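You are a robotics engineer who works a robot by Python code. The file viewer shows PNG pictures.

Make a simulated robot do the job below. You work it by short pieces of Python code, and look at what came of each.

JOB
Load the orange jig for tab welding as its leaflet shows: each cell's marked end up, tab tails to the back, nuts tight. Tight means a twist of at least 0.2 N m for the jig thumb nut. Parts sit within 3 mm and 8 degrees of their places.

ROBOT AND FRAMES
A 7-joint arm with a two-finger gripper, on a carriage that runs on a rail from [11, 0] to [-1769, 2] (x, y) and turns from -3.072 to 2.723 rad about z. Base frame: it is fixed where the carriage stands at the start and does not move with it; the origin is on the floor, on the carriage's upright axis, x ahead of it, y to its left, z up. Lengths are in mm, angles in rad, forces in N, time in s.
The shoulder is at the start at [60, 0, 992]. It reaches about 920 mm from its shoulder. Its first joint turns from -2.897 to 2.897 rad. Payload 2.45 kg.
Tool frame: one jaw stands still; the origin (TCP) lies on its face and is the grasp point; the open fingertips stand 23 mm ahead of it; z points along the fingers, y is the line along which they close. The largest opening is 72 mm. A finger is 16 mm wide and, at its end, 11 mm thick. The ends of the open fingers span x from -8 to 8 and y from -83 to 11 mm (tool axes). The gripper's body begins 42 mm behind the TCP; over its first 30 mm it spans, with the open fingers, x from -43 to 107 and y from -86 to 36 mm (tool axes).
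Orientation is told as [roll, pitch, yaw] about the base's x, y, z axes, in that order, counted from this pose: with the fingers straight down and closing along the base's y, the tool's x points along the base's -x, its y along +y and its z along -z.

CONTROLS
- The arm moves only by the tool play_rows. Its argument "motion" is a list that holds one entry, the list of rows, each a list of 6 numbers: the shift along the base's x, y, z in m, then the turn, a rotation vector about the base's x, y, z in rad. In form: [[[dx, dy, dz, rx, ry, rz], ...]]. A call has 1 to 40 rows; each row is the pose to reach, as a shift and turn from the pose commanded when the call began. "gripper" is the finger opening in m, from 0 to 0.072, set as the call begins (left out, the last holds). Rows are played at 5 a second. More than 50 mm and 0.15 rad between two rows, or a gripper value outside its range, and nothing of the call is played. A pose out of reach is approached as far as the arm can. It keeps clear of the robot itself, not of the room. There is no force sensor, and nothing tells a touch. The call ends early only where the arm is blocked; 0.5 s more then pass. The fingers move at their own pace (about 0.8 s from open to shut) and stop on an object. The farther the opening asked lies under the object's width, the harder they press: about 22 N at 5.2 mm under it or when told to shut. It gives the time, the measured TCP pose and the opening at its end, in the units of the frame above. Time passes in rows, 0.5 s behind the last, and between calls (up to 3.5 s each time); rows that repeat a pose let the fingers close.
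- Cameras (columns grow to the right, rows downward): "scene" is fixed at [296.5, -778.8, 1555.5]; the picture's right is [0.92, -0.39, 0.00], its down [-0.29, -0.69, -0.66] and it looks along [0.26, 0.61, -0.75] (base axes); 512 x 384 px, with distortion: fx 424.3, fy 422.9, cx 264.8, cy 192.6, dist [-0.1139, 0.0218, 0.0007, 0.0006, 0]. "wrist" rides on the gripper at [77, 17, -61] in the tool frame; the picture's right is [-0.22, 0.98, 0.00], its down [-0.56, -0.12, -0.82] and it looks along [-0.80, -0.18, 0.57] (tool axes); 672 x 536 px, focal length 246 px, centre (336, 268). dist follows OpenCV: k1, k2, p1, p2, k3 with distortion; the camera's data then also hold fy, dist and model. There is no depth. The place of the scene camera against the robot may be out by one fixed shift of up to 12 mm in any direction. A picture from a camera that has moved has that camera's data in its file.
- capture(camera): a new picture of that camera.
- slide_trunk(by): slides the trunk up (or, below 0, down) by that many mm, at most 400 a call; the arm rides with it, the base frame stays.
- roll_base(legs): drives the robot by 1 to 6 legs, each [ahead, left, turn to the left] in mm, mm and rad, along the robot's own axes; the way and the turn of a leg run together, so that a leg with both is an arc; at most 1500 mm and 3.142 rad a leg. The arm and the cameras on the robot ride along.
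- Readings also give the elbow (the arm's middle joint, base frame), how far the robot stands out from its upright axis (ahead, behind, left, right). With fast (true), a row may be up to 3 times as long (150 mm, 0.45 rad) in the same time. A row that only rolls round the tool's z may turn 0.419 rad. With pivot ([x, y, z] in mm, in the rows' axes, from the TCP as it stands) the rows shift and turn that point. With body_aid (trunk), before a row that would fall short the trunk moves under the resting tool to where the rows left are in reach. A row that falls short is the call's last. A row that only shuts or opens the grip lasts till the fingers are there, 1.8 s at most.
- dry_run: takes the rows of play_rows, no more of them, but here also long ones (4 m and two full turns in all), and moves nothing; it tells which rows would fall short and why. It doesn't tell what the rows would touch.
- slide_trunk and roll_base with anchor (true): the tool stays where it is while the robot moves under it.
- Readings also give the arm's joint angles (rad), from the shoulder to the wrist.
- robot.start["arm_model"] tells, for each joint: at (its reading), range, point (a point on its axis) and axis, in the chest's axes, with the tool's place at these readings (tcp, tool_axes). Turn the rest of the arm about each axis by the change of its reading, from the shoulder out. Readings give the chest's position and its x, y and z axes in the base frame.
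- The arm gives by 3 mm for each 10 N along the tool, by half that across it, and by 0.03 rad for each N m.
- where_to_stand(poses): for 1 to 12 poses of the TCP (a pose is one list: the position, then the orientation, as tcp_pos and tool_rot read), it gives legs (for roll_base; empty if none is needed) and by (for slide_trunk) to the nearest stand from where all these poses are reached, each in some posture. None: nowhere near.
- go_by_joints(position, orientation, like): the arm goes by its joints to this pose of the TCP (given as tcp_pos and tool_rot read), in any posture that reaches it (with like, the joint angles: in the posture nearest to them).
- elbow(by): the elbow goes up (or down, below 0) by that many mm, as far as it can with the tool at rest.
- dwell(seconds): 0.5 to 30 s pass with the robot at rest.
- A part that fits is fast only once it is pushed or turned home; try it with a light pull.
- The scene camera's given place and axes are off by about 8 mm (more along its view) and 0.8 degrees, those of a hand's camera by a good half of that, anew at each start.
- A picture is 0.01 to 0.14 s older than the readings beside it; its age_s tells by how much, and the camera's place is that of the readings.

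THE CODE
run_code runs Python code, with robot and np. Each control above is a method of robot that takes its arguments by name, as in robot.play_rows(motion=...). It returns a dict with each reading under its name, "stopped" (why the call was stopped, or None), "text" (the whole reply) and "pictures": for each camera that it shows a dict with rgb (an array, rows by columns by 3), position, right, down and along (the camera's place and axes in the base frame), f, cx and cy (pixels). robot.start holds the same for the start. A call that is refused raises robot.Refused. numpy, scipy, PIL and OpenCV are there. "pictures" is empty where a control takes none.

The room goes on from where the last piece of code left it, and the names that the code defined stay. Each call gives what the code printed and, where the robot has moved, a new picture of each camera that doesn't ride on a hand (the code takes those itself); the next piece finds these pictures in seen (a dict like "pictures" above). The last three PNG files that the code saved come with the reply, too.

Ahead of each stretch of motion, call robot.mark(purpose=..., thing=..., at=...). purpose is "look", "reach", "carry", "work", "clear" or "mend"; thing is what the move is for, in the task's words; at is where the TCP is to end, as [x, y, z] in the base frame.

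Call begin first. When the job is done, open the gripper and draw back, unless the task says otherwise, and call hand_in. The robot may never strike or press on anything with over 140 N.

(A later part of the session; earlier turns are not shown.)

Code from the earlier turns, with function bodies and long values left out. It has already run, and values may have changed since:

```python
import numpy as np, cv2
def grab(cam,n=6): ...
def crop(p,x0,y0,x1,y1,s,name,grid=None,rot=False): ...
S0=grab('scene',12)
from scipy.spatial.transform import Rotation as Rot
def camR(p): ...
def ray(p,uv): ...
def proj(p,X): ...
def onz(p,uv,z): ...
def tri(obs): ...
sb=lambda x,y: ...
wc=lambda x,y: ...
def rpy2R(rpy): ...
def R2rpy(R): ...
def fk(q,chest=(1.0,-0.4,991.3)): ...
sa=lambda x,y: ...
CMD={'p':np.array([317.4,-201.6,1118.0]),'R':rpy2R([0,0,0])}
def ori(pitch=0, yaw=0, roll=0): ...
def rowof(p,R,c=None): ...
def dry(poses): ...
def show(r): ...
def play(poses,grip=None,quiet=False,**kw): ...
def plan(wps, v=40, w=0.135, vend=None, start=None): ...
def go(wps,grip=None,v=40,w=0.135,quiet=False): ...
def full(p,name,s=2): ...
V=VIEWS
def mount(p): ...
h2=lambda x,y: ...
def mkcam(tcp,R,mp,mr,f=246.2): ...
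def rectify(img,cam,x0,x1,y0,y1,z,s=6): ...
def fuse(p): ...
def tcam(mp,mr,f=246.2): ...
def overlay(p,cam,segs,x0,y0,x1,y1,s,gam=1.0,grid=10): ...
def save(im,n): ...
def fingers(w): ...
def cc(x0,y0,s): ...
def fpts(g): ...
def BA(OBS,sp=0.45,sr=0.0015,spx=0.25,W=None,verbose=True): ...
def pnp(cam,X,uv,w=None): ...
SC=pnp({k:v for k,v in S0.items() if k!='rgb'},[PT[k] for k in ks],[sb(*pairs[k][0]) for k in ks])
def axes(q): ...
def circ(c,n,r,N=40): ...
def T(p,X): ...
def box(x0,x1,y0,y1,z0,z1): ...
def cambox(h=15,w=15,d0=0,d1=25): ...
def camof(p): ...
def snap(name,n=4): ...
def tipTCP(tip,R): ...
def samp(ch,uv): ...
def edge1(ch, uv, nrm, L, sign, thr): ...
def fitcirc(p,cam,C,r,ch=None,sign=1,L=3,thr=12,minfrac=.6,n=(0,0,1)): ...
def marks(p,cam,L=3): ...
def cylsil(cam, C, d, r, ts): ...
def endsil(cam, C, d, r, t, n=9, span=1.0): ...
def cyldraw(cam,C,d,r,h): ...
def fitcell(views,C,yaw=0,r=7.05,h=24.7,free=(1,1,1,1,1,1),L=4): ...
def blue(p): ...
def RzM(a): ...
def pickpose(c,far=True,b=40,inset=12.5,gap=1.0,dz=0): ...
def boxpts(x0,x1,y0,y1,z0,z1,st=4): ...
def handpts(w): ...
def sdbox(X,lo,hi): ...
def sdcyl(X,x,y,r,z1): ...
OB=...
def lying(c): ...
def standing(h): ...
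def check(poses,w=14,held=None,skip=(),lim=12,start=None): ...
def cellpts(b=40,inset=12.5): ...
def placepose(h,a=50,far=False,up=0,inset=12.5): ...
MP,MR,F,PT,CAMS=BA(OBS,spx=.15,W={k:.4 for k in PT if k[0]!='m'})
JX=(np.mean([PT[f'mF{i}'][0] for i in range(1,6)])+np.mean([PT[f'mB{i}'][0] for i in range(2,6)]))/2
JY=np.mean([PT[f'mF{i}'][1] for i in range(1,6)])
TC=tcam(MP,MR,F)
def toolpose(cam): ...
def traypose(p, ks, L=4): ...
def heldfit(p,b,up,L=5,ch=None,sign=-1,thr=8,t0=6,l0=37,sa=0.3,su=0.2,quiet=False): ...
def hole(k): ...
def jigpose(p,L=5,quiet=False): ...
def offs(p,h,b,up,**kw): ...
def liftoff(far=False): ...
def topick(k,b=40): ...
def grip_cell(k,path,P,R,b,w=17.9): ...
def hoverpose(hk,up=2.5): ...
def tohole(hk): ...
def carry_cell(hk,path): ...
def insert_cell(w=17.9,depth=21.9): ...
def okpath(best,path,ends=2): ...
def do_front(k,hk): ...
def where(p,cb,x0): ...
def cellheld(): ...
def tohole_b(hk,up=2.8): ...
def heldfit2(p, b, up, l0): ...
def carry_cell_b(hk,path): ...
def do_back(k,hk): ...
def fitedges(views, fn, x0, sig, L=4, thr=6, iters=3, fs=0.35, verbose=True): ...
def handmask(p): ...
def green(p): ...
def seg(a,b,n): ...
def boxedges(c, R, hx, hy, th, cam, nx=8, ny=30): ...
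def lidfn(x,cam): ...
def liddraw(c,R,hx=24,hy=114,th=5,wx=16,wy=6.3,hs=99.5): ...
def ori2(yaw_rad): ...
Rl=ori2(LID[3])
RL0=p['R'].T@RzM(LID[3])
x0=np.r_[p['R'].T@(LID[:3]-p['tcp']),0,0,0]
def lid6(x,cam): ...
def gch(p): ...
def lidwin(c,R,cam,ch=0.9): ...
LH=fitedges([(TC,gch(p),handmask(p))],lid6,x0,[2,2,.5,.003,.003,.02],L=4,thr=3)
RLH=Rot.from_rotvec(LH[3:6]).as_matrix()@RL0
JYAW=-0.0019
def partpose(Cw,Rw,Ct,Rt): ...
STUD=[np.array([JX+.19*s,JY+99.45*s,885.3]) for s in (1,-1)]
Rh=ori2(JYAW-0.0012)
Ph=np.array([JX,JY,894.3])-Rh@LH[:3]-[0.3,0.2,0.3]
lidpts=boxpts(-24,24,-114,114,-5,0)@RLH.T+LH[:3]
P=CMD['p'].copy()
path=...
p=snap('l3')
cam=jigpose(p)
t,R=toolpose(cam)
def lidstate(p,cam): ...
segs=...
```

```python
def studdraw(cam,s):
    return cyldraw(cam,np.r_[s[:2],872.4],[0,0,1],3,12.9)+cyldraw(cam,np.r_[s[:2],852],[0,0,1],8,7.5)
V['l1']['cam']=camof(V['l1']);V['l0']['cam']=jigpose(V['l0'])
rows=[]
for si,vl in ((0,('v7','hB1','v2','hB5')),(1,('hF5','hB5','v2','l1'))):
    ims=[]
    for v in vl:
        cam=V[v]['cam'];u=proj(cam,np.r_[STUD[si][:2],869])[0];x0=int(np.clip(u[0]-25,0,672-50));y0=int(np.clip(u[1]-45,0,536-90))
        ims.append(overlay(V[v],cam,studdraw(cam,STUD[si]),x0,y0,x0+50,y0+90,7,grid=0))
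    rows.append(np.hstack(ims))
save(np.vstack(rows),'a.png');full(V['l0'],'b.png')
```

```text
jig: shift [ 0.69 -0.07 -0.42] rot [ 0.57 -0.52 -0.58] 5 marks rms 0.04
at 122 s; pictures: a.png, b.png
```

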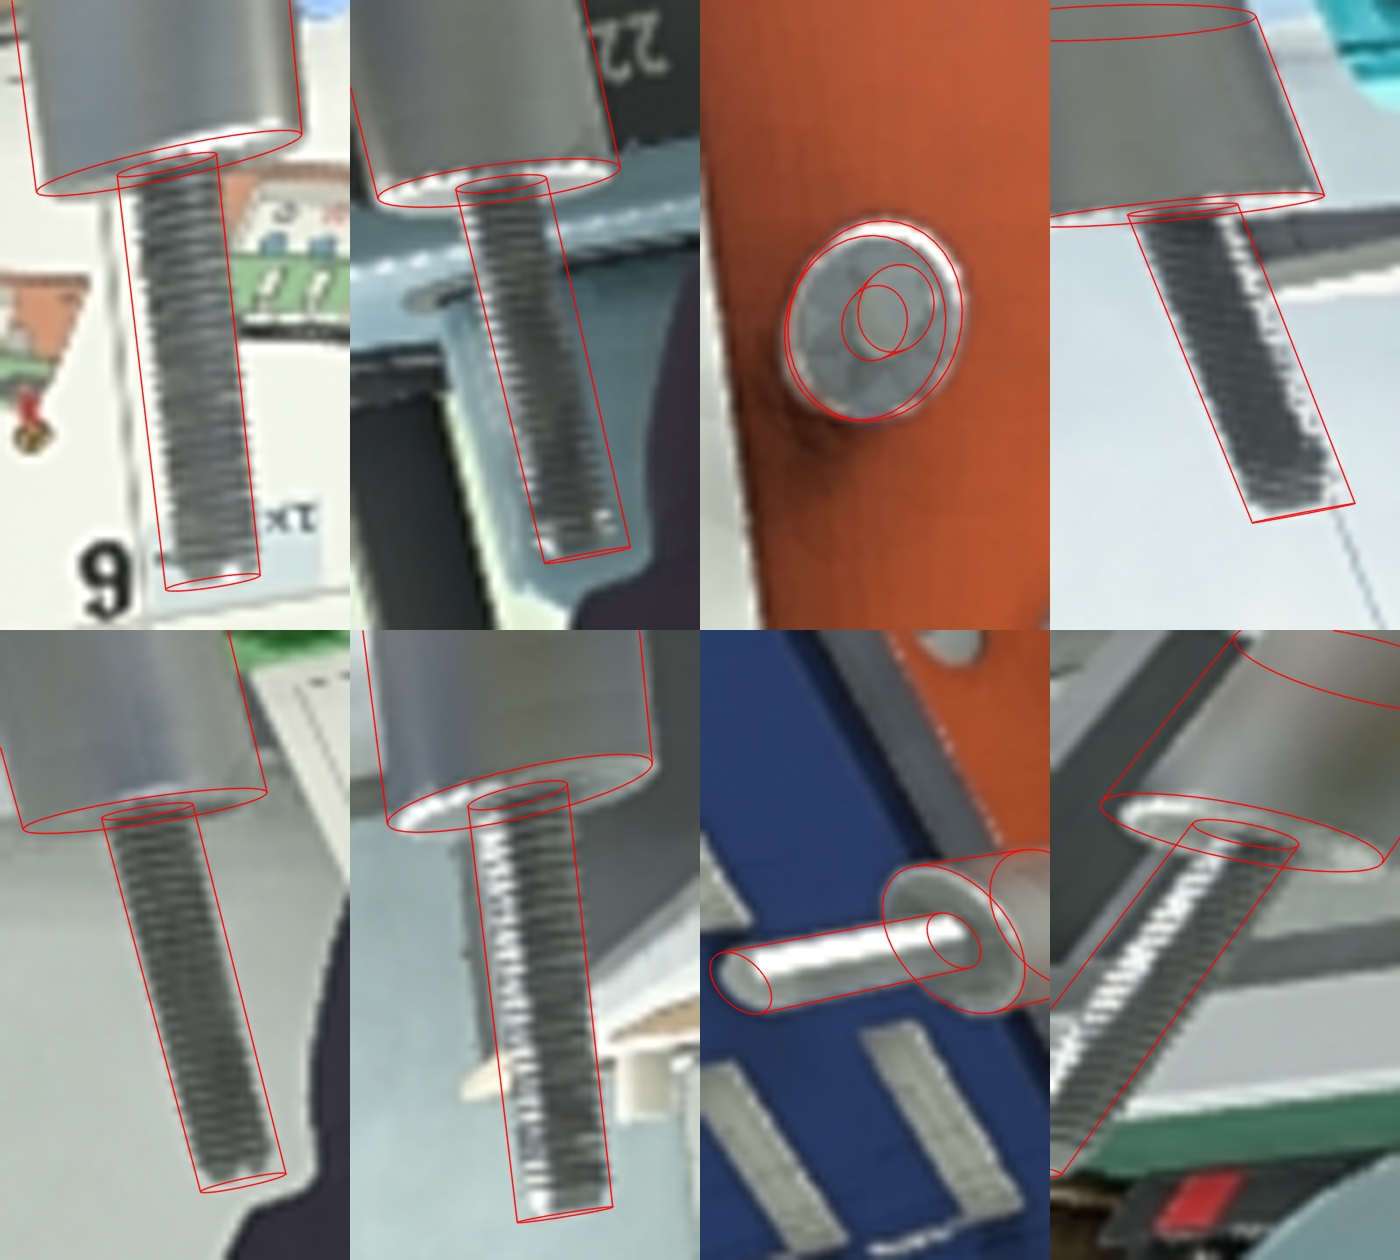

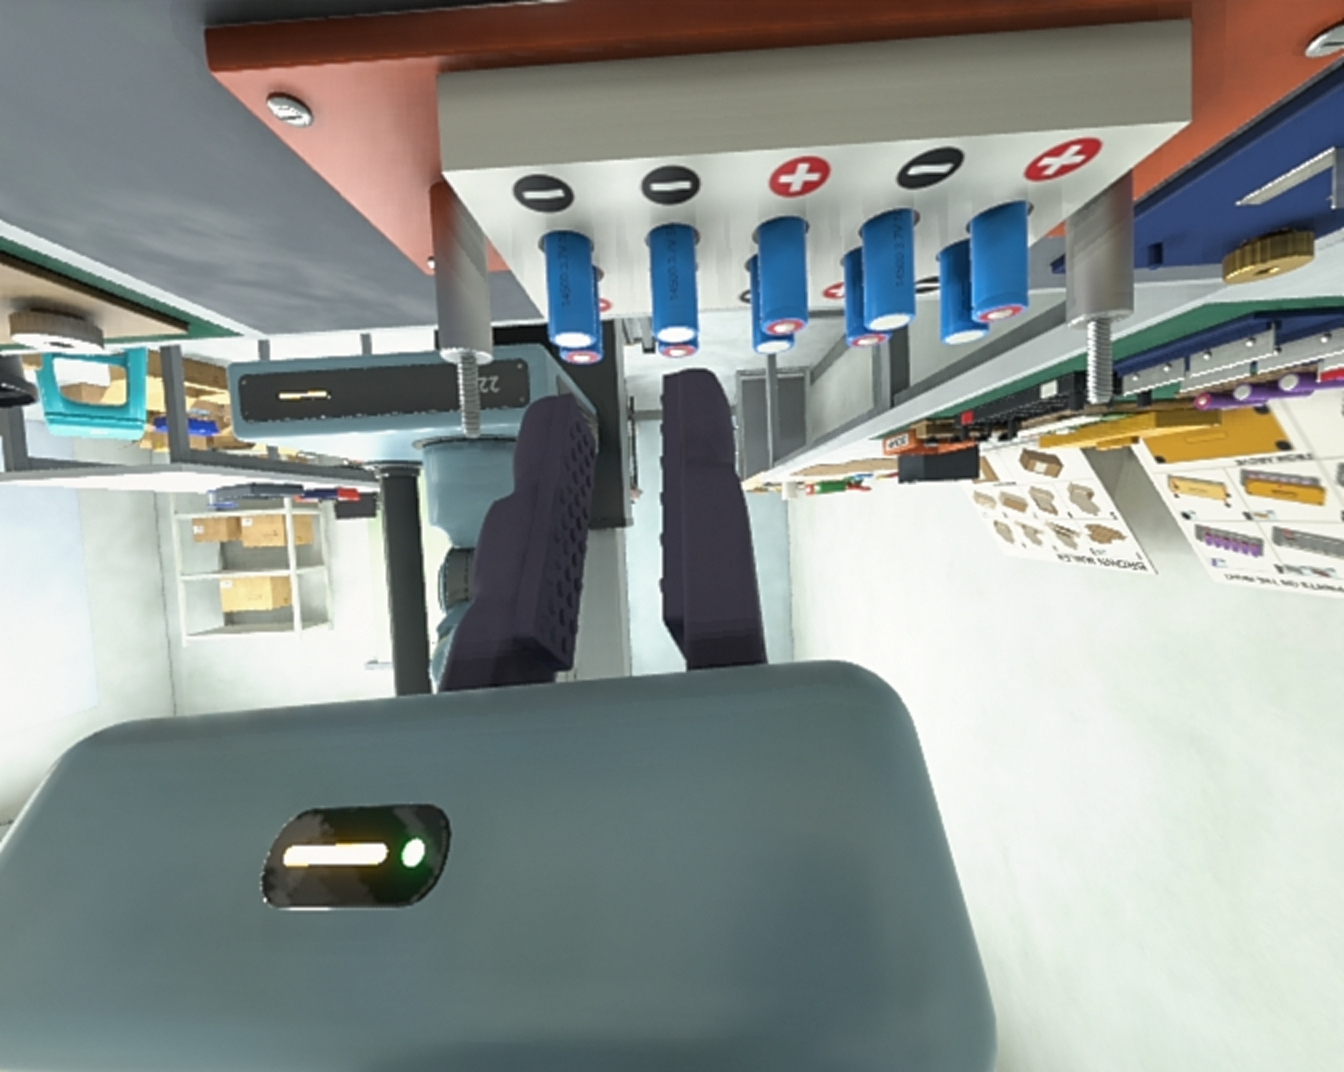

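```python
Rh2=Rot.from_rotvec([-0.0015,0,0.003]).as_matrix()@CMD['R']
P2=CMD['p']+CMD['R']@LH[:3]-Rh2@LH[:3]+[-0.2,0.55,0]
r=play([(P2-[0,0,z],Rh2) for z in (2,4,6,8.5)])
p=snap('l4');cam=jigpose(p);e=lidstate(p,cam)
def lidslip(p):
    def fn(x,cam):
        R=Rot.from_rotvec(x[3:6]).as_matrix()@RL0
        return boxedges(x[:3],R,23.96,113.7,4.6,cam,ny=50)
    return fitedges([(TC,green(p),handmask(p))],fn,LH,[0,0,0,0,.02,.02],L=5,thr=5)
lidslip(V['l3']);lidslip(p)
save(overlay(p,TC,liddraw(LH[:3],RLH,23.96,113.7,4.6),180,120,400,350,5),'a.png')
```

```text
t 123.5 tcp [ 532.6 -269.1  899. ] err [-1.07  1.1   0.8 ] rerr(mrad) [1.5  3.   1.89] grip 47.6 q [ 0.59  0.69  0.11  1.66 -0.35  0.93  0.89] stopped None
jig: shift [0.8  0.14 0.36] rot [-0.07 -0.41 -0.01] 2 marks rms 0.02
tcp-cmd [0.46 0.23 0.39] centre [ -0.06   0.57 885.92] rot [ 1.96 -0.13  2.12]
hole-stud [-0.46  0.58 -4.19] [ 0.35  0.58 -4.58]
fit [  0.0898 -23.9932  12.6969  -0.0012   0.0015   0.0003] n [42] med 0.25
fit [  0.0898 -23.9932  12.6969  -0.0012   0.0011   0.0007] n [41] med 0.22
at 123 s; pictures: scene, a.png
```

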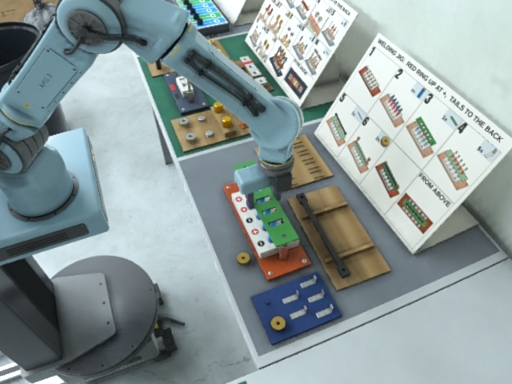

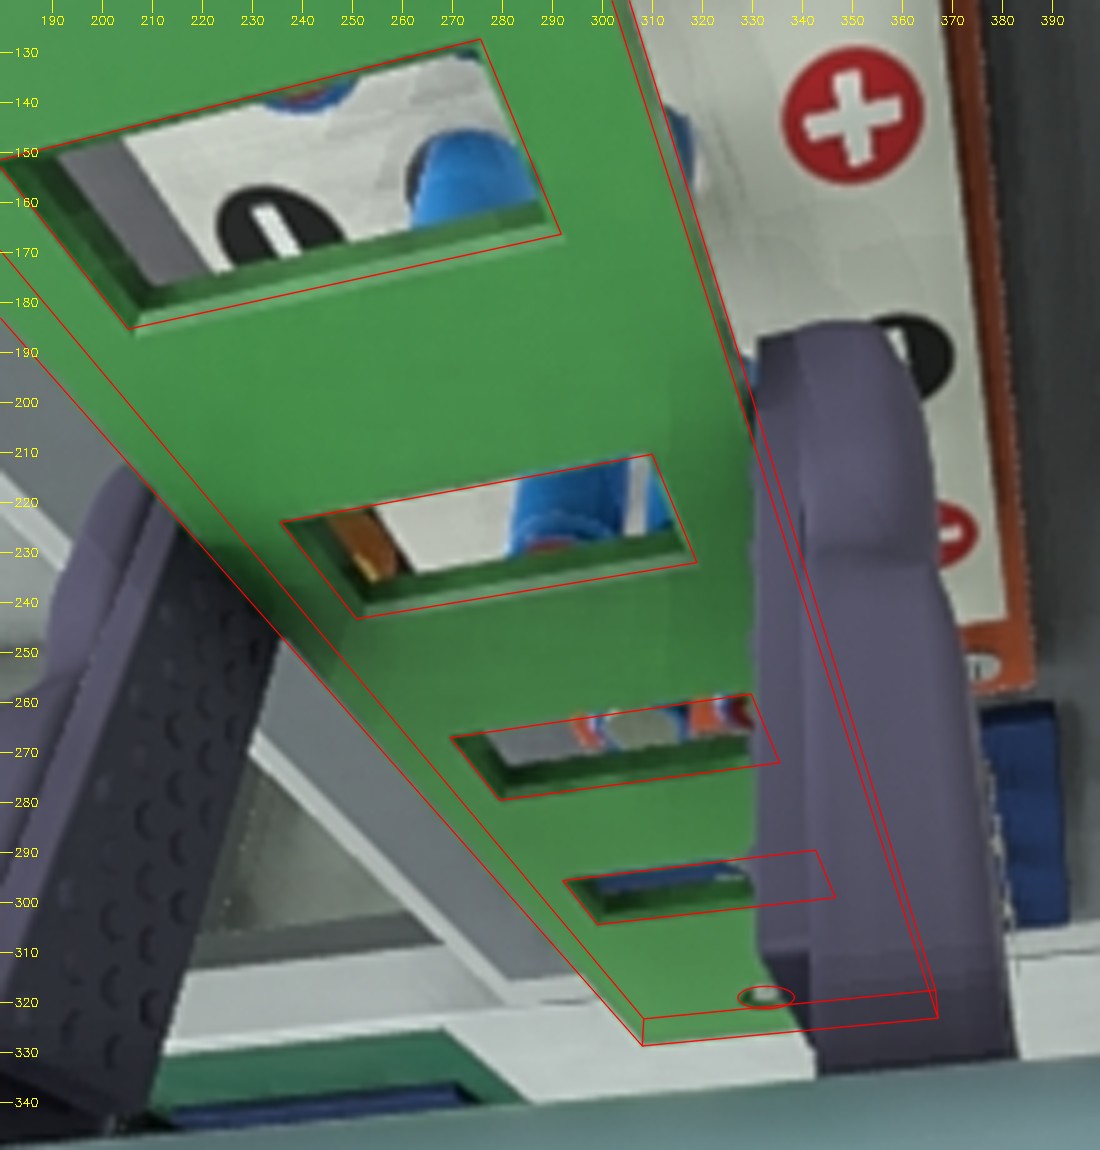

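```python
Rh3=Rot.from_rotvec([0,0,-0.002]).as_matrix()@CMD['R']
P3=CMD['p']+CMD['R']@LH[:3]-Rh3@LH[:3]+[0,-0.3,0]
r=play([(P3-[0,0,z],Rh3) for z in (3,9,15,19.5,21.8)])
p=snap('l5');cam=jigpose(p);e=lidstate(p,cam);lidslip(p)
save(overlay(p,TC,liddraw(LH[:3],RLH,23.96,113.7,4.6),60,0,420,350,3),'a.png')
```

```text
t 124.8 tcp [ 533.7 -271.   877.3] err [ 0.03 -0.45  0.9 ] rerr(mrad) [-0.5   1.    1.89] grip 47.6 q [ 0.59  0.72  0.1   1.67 -0.33  0.87  0.91] stopped None
jig: shift [0.87 0.72 0.8 ] rot [-0.1  -0.32  0.24] 2 marks rms 0.04
tcp-cmd [0.83 0.35 1.36] centre [  0.33   0.38 865.06] rot [ 0.   -1.45 -0.31]
hole-stud [  0.18   0.38 -25.24] [  0.5    0.38 -25.24]
fit [  0.0898 -23.9932  12.6969  -0.0012  -0.001    0.0007] n [40] med 0.09
at 125 s; pictures: scene, a.png
```

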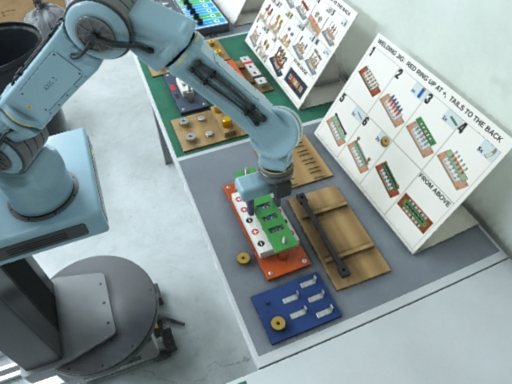

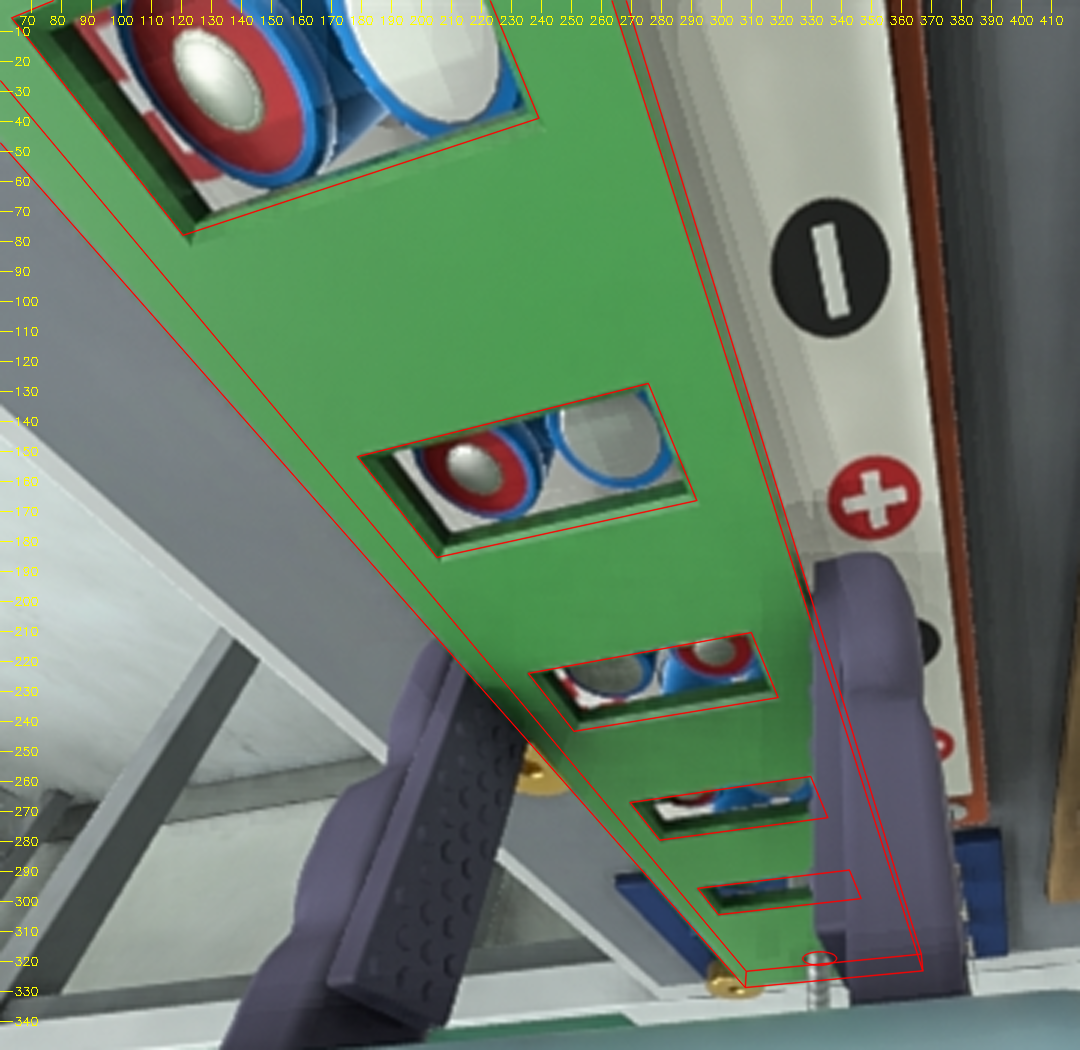

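```python
robot.mark(purpose='clear',thing='green plate',at=list(CMD['p']+[2,0,35]))
r=play([(CMD['p']+[1.5,0,0],CMD['R'])],grip=54)
p=snap('l6');cam=jigpose(p);p['cam']=cam
RL0=np.eye(3)
LW=fitedges([(cam,green(p),handmask(p))],lambda x,c:boxedges(x[:3],RzM(x[3]),23.96,113.7,4.6,c,ny=50),[JX,JY,864.8,JYAW],[1,0,1,.005],L=4,thr=5)
OB['lid']=lambda X:sdbox(X,(JX-24,JY-114,859.5),(JX+24,JY+114,865))
ims=[rectify(V[v]['rgb'],V[v]['cam'],410,570,-530,-415,804,5) for v in ('v2','v1')]+[rectify(S0['rgb'],SC,410,570,-530,-415,804,5)]
save(np.hstack(ims),'a.png')
crop(V['hF5'],0,80,190,195,8,'b.png',grid=10)
crop(V['v2'],35,135,145,245,11,'c.png',grid=10)
```

```text
t 125.5 tcp [ 535.1 -270.3  876.7] err [-0.07  0.25  0.3 ] rerr(mrad) [-0.5   3.    1.89] grip 53.4 q [ 0.58  0.73  0.1   1.67 -0.33  0.87  0.91] stopped None
jig: shift [ 0.32  0.21 -0.25] rot [ 0.12 -0.11  0.12] 2 marks rms 0.01
fit [ 510.1974 -270.475   865.0716   -0.0006] n [44] med 0.11
at 126 s; pictures: scene, a.png, b.png, c.png
```

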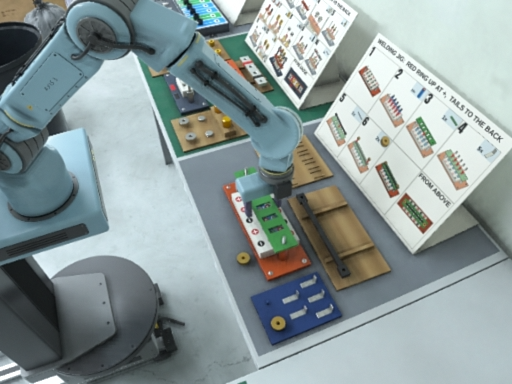

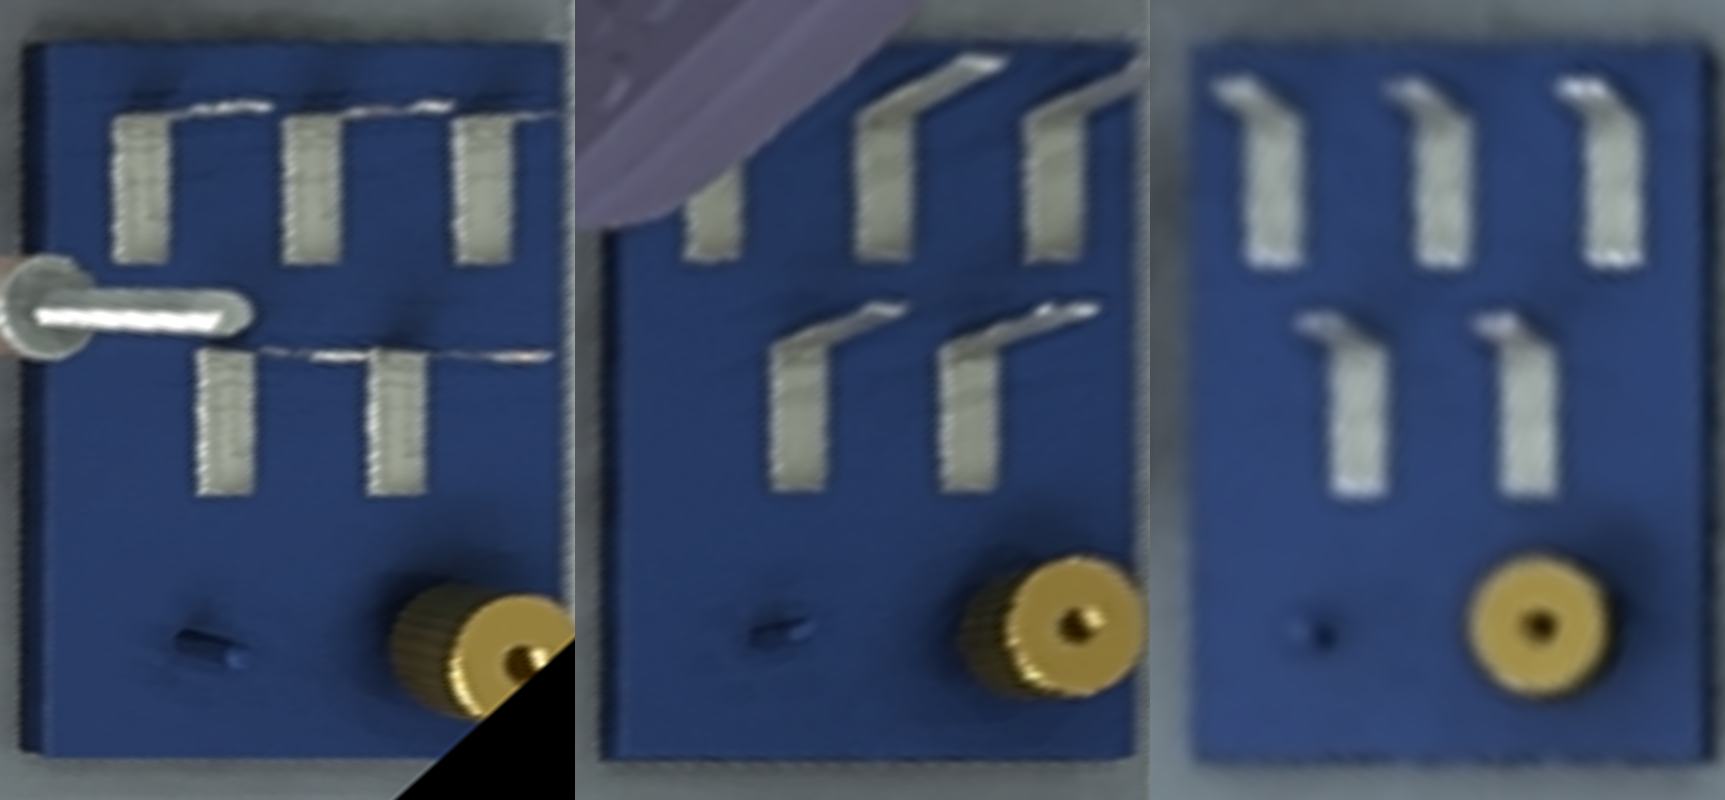

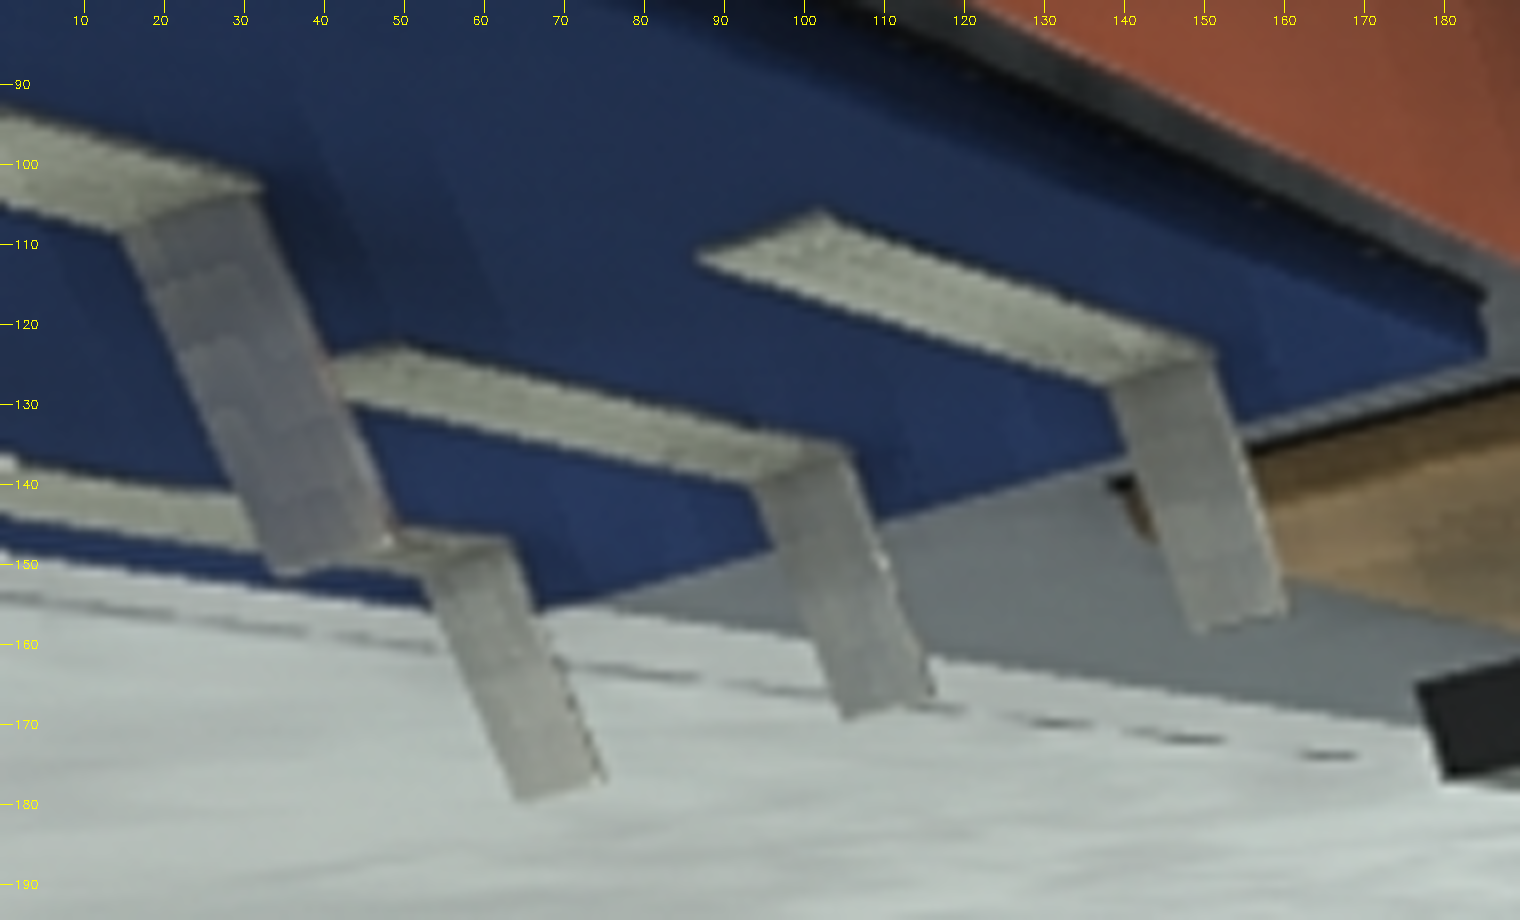

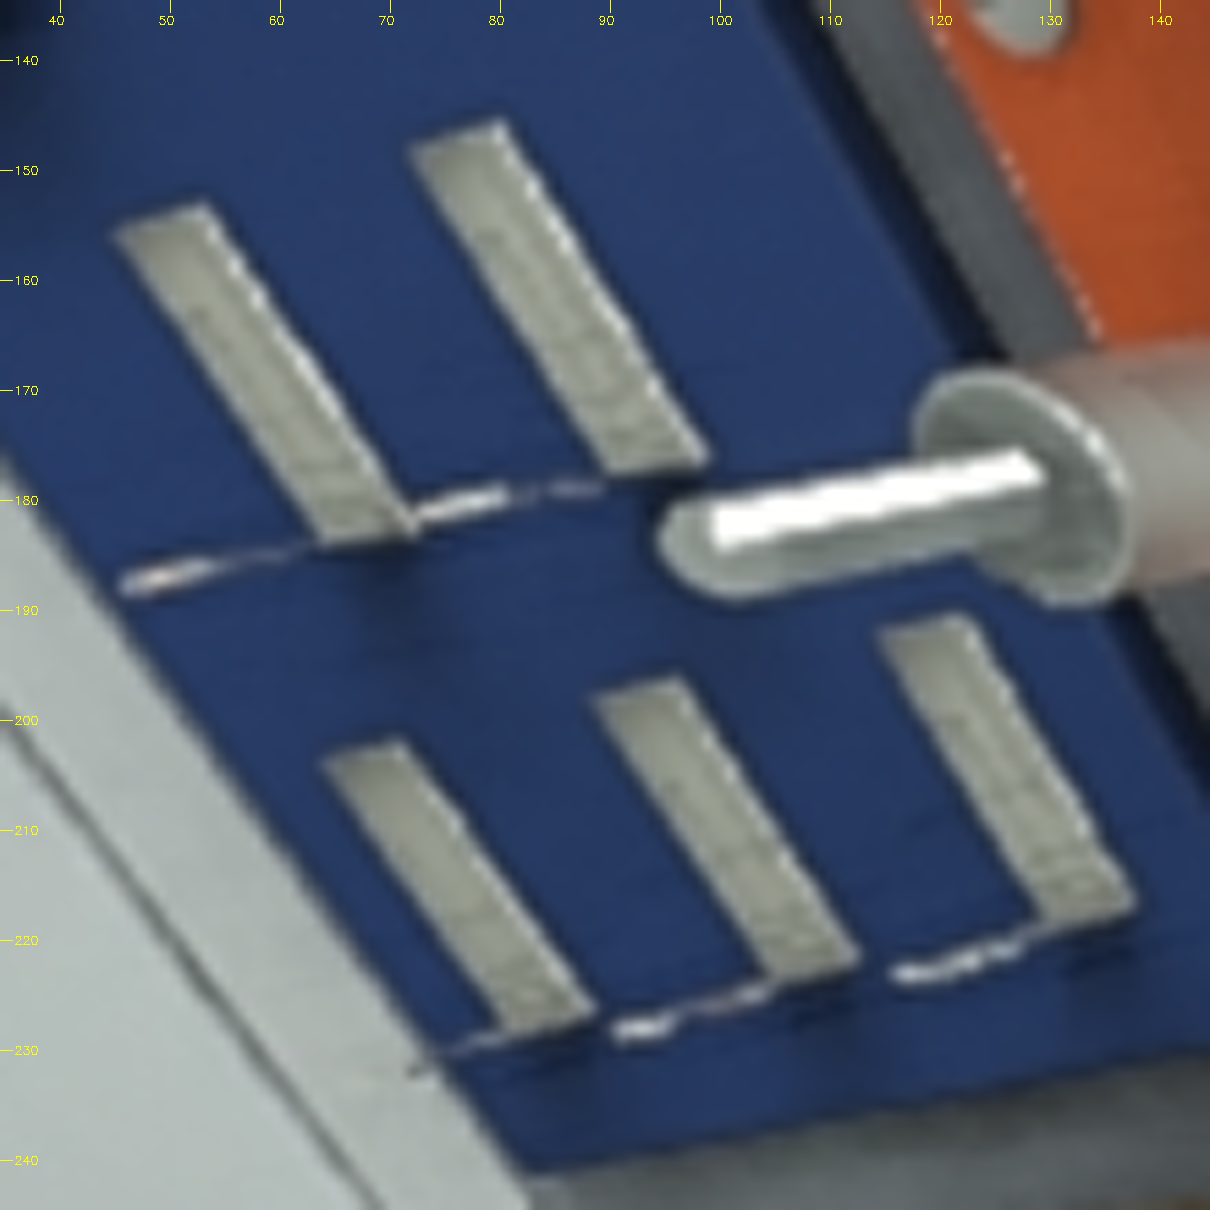

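```python
def lum(p): return p['rgb'][...,:2].astype(float).mean(2)
def footfn(x,cam):
    R=RzM(x[3]);X=[];Tn=[];O=[];hl,hw=x[4],x[5]
    for a,b,o,n in (([-hl+1.5,hw,0],[hl-4,hw,0],[0,1,0],12),([-hl+1.5,-hw,0],[hl-4,-hw,0],[0,-1,0],12),([-hl,-hw+1.5,0],[-hl,hw-1.5,0],[-1,0,0],6)):
        u,t=seg(a,b,n);X.append(u);Tn.append(t);O.append(np.tile(o,(n,1)))
    return np.vstack(X)@R.T+x[:3],np.vstack(Tn)@R.T,np.vstack(O)@R.T
TAB={}
for k,(x,y) in dict(t1=(532.2,-442.4),t2=(532.2,-476.5),t3=(532.2,-510.5),t4=(485.6,-459.2),t5=(485.6,-493.2)).items():
    TAB[k]=fitedges([(V[v]['cam'],lum(V[v]),handmask(V[v])) for v in ('v0','v1','v2','hF5')]+[(SC,lum(S0))],footfn,[x,y,805,0,14.5,5.1],[2,2,2,.03,0,1],L=3,thr=8)
b8=cc(0,80,8);cam=V['hF5']['cam']
print(onz(cam,b8(1215,352),805),onz(cam,b8(1108,388),805),onz(cam,b8(822,212),805),onz(cam,b8(695,258),805))
for uv in (b8(1288,610),b8(1198,635)):
    o,d=ray(cam,uv);print(o+d*(546.5-o[0])/d[0])
def tabdraw(c,R,hl=14.5,hw=5,H=21,th=.8):
    return [s@R.T+c for s in [np.array([[hl,hw,0],[-hl,hw,0],[-hl,-hw,0],[hl,-hw,0],[hl,hw,0],[hl,hw,H],[hl,-hw,H],[hl,-hw,0]],float)]]
segs=sum([tabdraw(t[:3],RzM(t[3])) for t in TAB.values()],[])
save(overlay(V['hF5'],cam,segs,0,80,190,195,8),'b.png')
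save(overlay(V['v2'],V['v2']['cam'],segs,35,135,145,245,9),'c.png')
```

```text
fit [ 531.6607 -440.6516  806.5156   -0.0052   14.5       5.4146] n [30, 8, 30, 30, 30] med 0.11
fit [ 531.594  -474.4763  806.4434   -0.003    14.5       5.4735] n [28, 29, 30, 27, 30] med 0.12
fit [ 531.5723 -508.3864  806.3126    0.0031   14.5       5.6204] n [29, 30, 30, 17, 30] med 0.13
fit [ 485.8091 -457.5961  806.2006   -0.004    14.5       5.5156] n [30, 30, 30, 3, 30] med 0.11
fit [ 485.766  -491.5402  806.0827    0.0016   14.5       5.5896] n [30, 30, 30, 0, 30] med 0.11
[ 549.41 -438.13  805.  ] [ 550.35 -449.03  805.  ] [ 519.39 -437.55  805.  ] [ 520.09 -448.46  805.  ]
[ 546.5  -436.74  824.54]
[ 546.5  -445.15  824.71]
at 126 s; pictures: b.png, c.png
```

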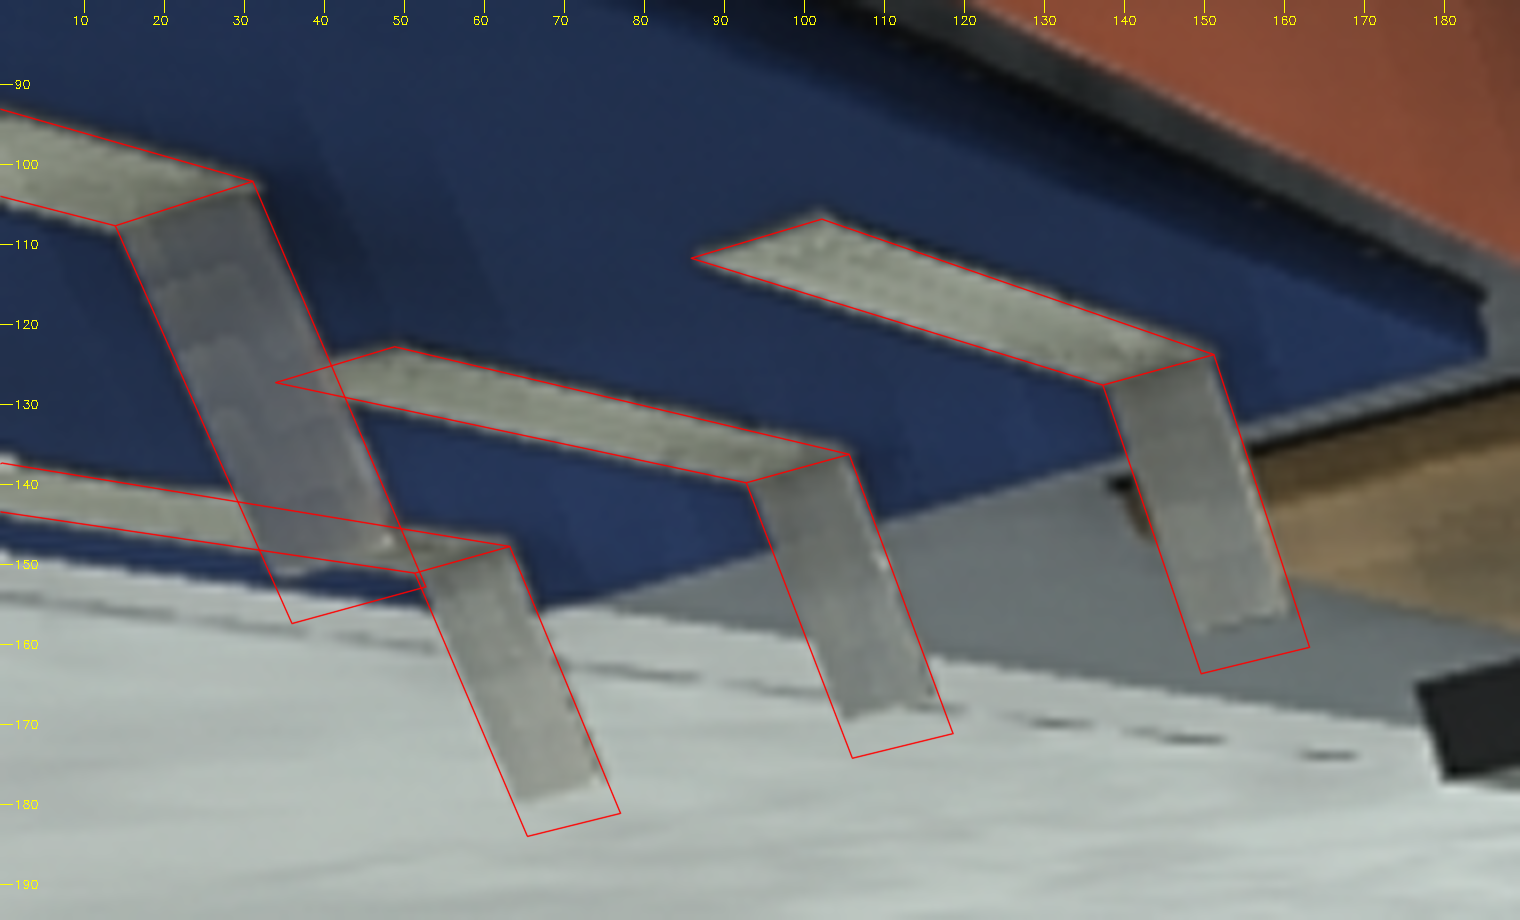

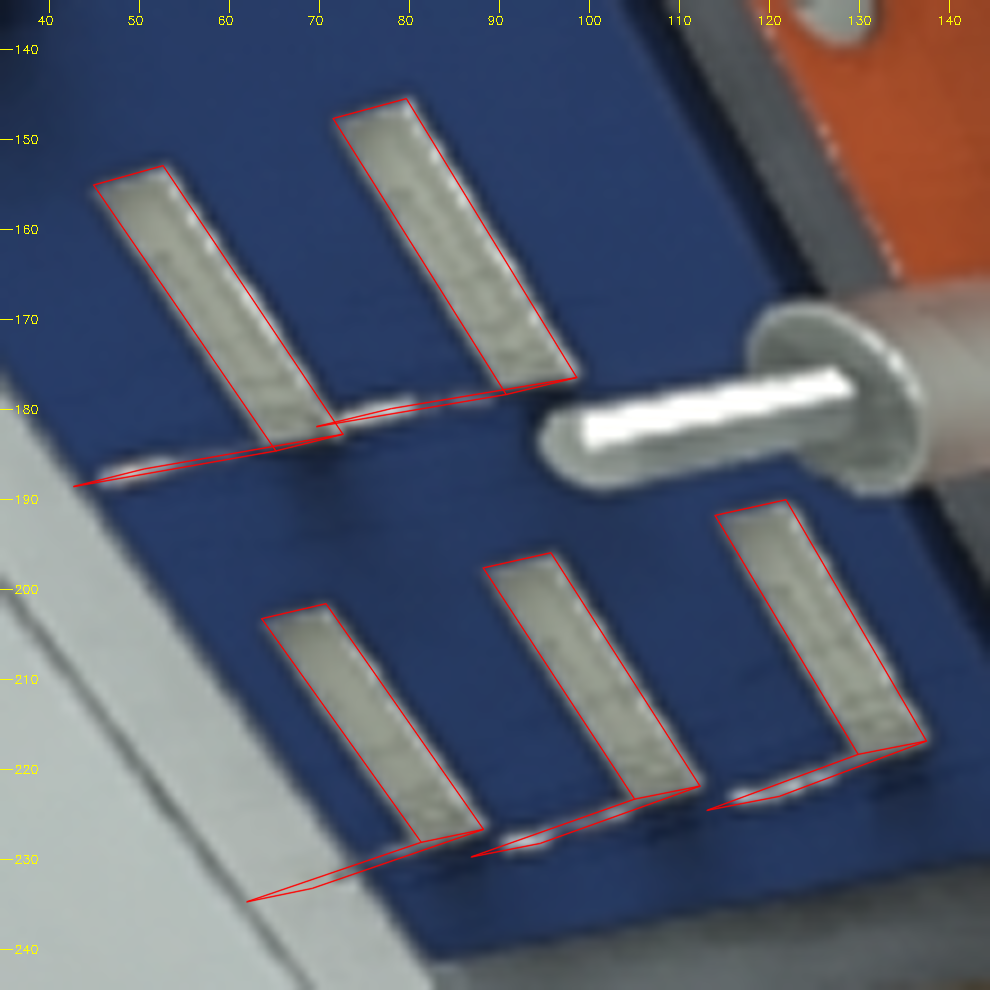

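```python
TT=15
def oritab(yaw=0): return RzM(yaw)@Rot.from_euler('x',TT,degrees=True).as_matrix()@ori(0,-90)
Rt=oritab();print(Rt)
OB['blue']=lambda X:sdbox(X,(418,-527,800),(562,-423,805.6))
OB['nutB']=lambda X:sdcyl(X,441.5,-499.3,14,819)
def tail(c): return lambda X:sdbox(X,(c[0]+14.3,c[1]-5,805),(c[0]+15.3,c[1]+5,c[2]+18.4))
for k in TAB: OB[k]=tail(TAB[k])
def tabpick(k,gap=1.5):
    c=TAB[k];R=oritab(0)
    return tipTCP([c[0]+15.3+gap,c[1],c[2]+18.3-9.5],R),R
P,R=tabpick('t1');print(P)
P0=CMD['p'].copy();R0_=CMD['R']
path0=[(P0+[0.5,0,6],R0_),(P0+[1,-1,20],R0_)]
path=plan([((545,-320,918),oritab()@np.eye(3)),((550,-410,905),R),(P+[0,0,16],R)],start=path0[-1],v=40)
check(path0,w=54,lim=8);check(path[:2],w=40,start=path0[-1],lim=10);check(path+[(P,R)],w=9,start=path0[-1],lim=15)
for k in TAB:
    Pk,Rk=tabpick(k);print(k);check([(Pk,Rk)],w=9,start=(Pk+[0,0,20],Rk),lim=25,skip=(k,'blue','table'))
```

```text
[[-0.    1.    0.  ]
 [ 0.97  0.    0.26]
 [ 0.26  0.   -0.97]]
[ 548.46 -446.6   837.53]
rows 2 near: {'fixed/lid': (1.1, 1), 'moving/lid': (4.3, 2)}
rows 2 near: {}
rows 8 near: {'fixed/t1': (1.5, 8), 'moving/t1': (6.5, 8), 'fixed/blue': (7.6, 8), 'moving/blue': (7.6, 8), 'moving/lid': (11.3, 1), 'fixed/lid': (11.6, 1), 'fixed/table': (13.2, 8), 'moving/table': (13.2, 8)}
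t1
rows 1 near: {'fixed/t2': (17.3, 1), 'moving/t2': (18.4, 1), 'moving/t4': (22.5, 1), 'fixed/bar': (24.1, 1)}
t2
rows 1 near: {'fixed/t3': (17.4, 1), 'moving/t3': (18.5, 1), 'fixed/t1': (21.1, 1), 'moving/t1': (22.1, 1), 'moving/t5': (22.5, 1)}
t3
rows 1 near: {'fixed/t2': (21.2, 1), 'moving/t2': (22.2, 1)}
t4
rows 1 near: {'fixed/t5': (17.4, 1), 'moving/t5': (18.5, 1)}
t5
rows 1 near: {'fixed/t4': (21.3, 1), 'moving/t4': (22.2, 1)}
at 126 s; pictures: none, as the robot has not moved
```

```python
r=play(path0,quiet=True)
robot.mark(purpose='reach',thing='tab',at=list(P))
r=play(path,grip=9)
p=snap('at1');cam=camof(p)
segs=sum([tabdraw(t[:3],RzM(t[3]),H=18.3) for t in TAB.values()],[])
save(overlay(p,cam,segs,100,60,420,340,4),'a.png')
o=fitedges([(cam,lum(p),handmask(p))],footfn,np.r_[TAB['t1'][:5],5.2],[2,2,0,.03,0,1],L=5,thr=8)
```

```text
t 128.2 tcp [ 547.8 -446.4  854.3] err [-0.66  0.2   0.77] rerr(mrad) [ 2.2  -1.93 -0.72] grip 8.7 q [ 0.86  1.14  0.18  0.87 -0.44  1.58  0.33] stopped None
fit [ 531.5345 -441.4014  806.5156   -0.0009   14.5       5.1287] n [18] med 0.05
at 128 s; pictures: scene, a.png
```

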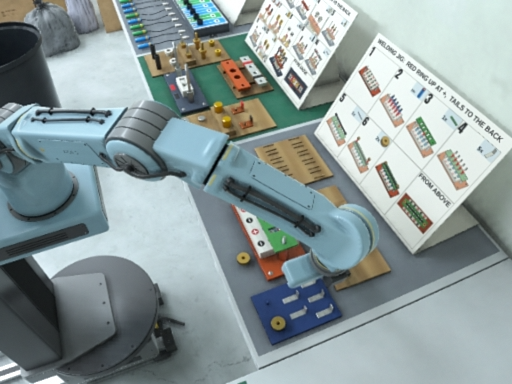

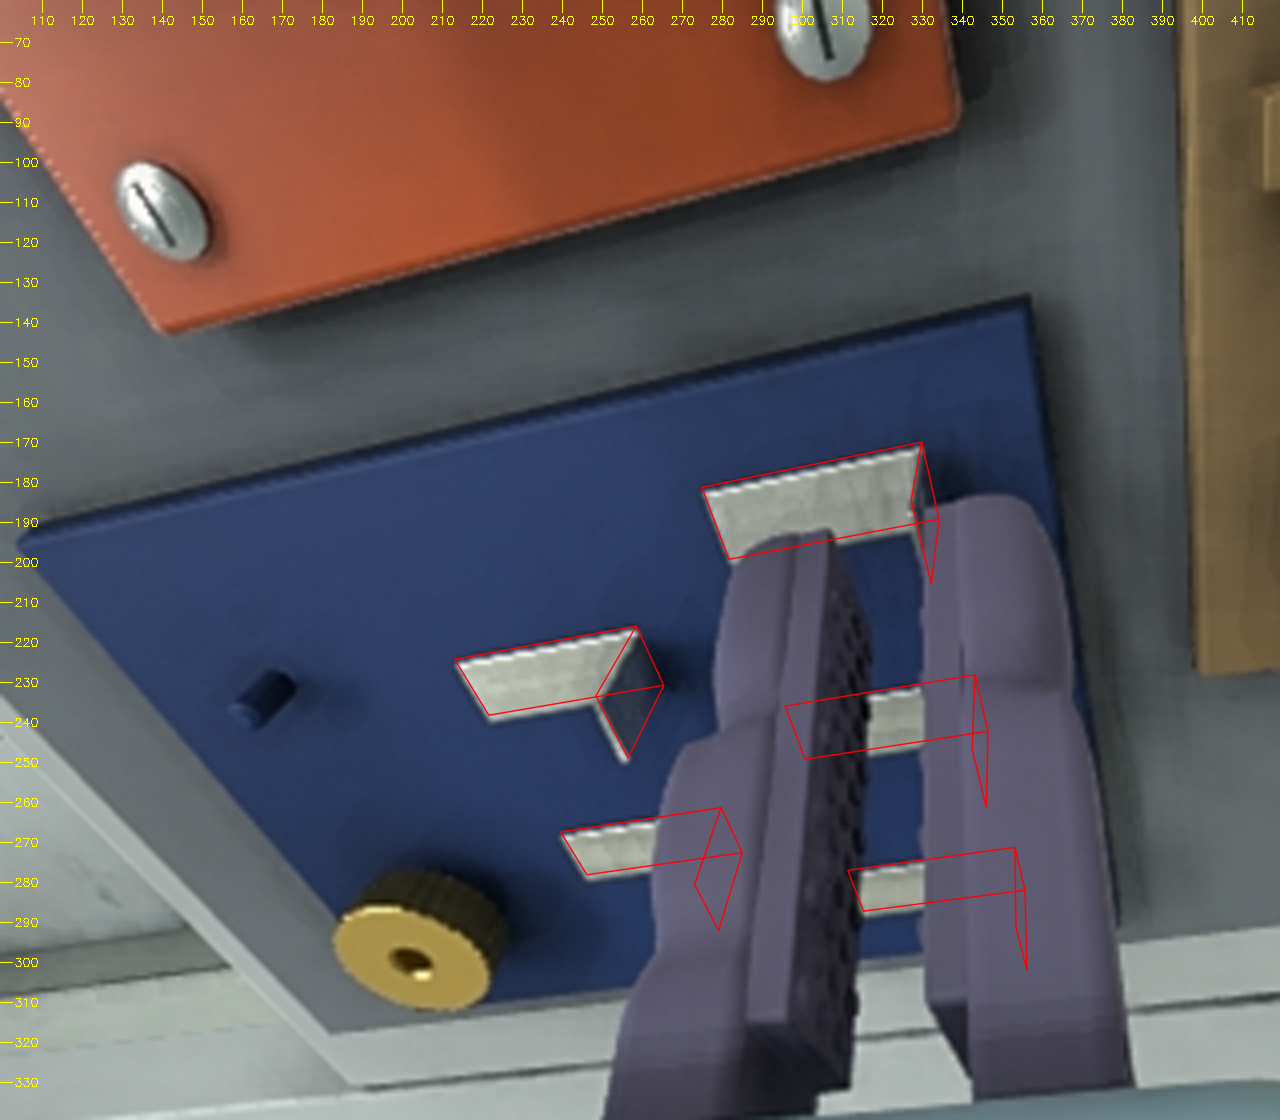

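```python
P=P+[-0.4,-0.6,-0.6]
r=play([(P+[0,0,7],R),(P,R)],quiet=True)
r=play([(P+[-1.4,0,0],R)],grip=0)
p=snap('gt1');cam=camof(p)
def foot2(x,cam):
    # free end of the foot and its two long edges
    R=RzM(x[3]);X=[];Tn=[];O=[];hl,hw=x[4],x[5]
    for a,b,o,n in (([-hl+1,hw,0],[hl-3,hw,0],[0,1,0],24),([-hl+1,-hw,0],[hl-3,-hw,0],[0,-1,0],24),([-hl,-hw+1,0],[-hl,hw-1,0],[-1,0,0],10)):
        u,t=seg(a,b,n);X.append(u);Tn.append(t);O.append(np.tile(o,(n,1)))
    return np.vstack(X)@R.T+x[:3],np.vstack(Tn)@R.T,np.vstack(O)@R.T
o=fitedges([(cam,lum(p),handmask(p))],foot2,np.r_[TAB['t1'][:5],5.15],[2,2,0,.03,0,.2],L=5,thr=8)
print('in hand',p['R'].T@(o[:3]-p['tcp']))
segs=sum([tabdraw(t[:3],RzM(t[3]),H=18.3) for k,t in TAB.items() if k!='t1'],[])+tabdraw(o[:3],RzM(o[3]),H=18.3)
save(overlay(p,cam,segs,180,140,400,320,6),'a.png')
```

```text
t 129.8 tcp [ 546.6 -447.6  837.2] err [-0.06 -0.4   0.27] rerr(mrad) [ 0.2  -3.86 -1.24] grip 1.0 q [ 0.86  1.15  0.18  0.89 -0.42  1.53  0.34] stopped None
fit [ 532.4422 -441.5974  806.5156   -0.0016   14.5       5.1279] n [21] med 0.05
in hand [ -2.13 -14.16  30.63]
at 130 s; pictures: scene, a.png
```

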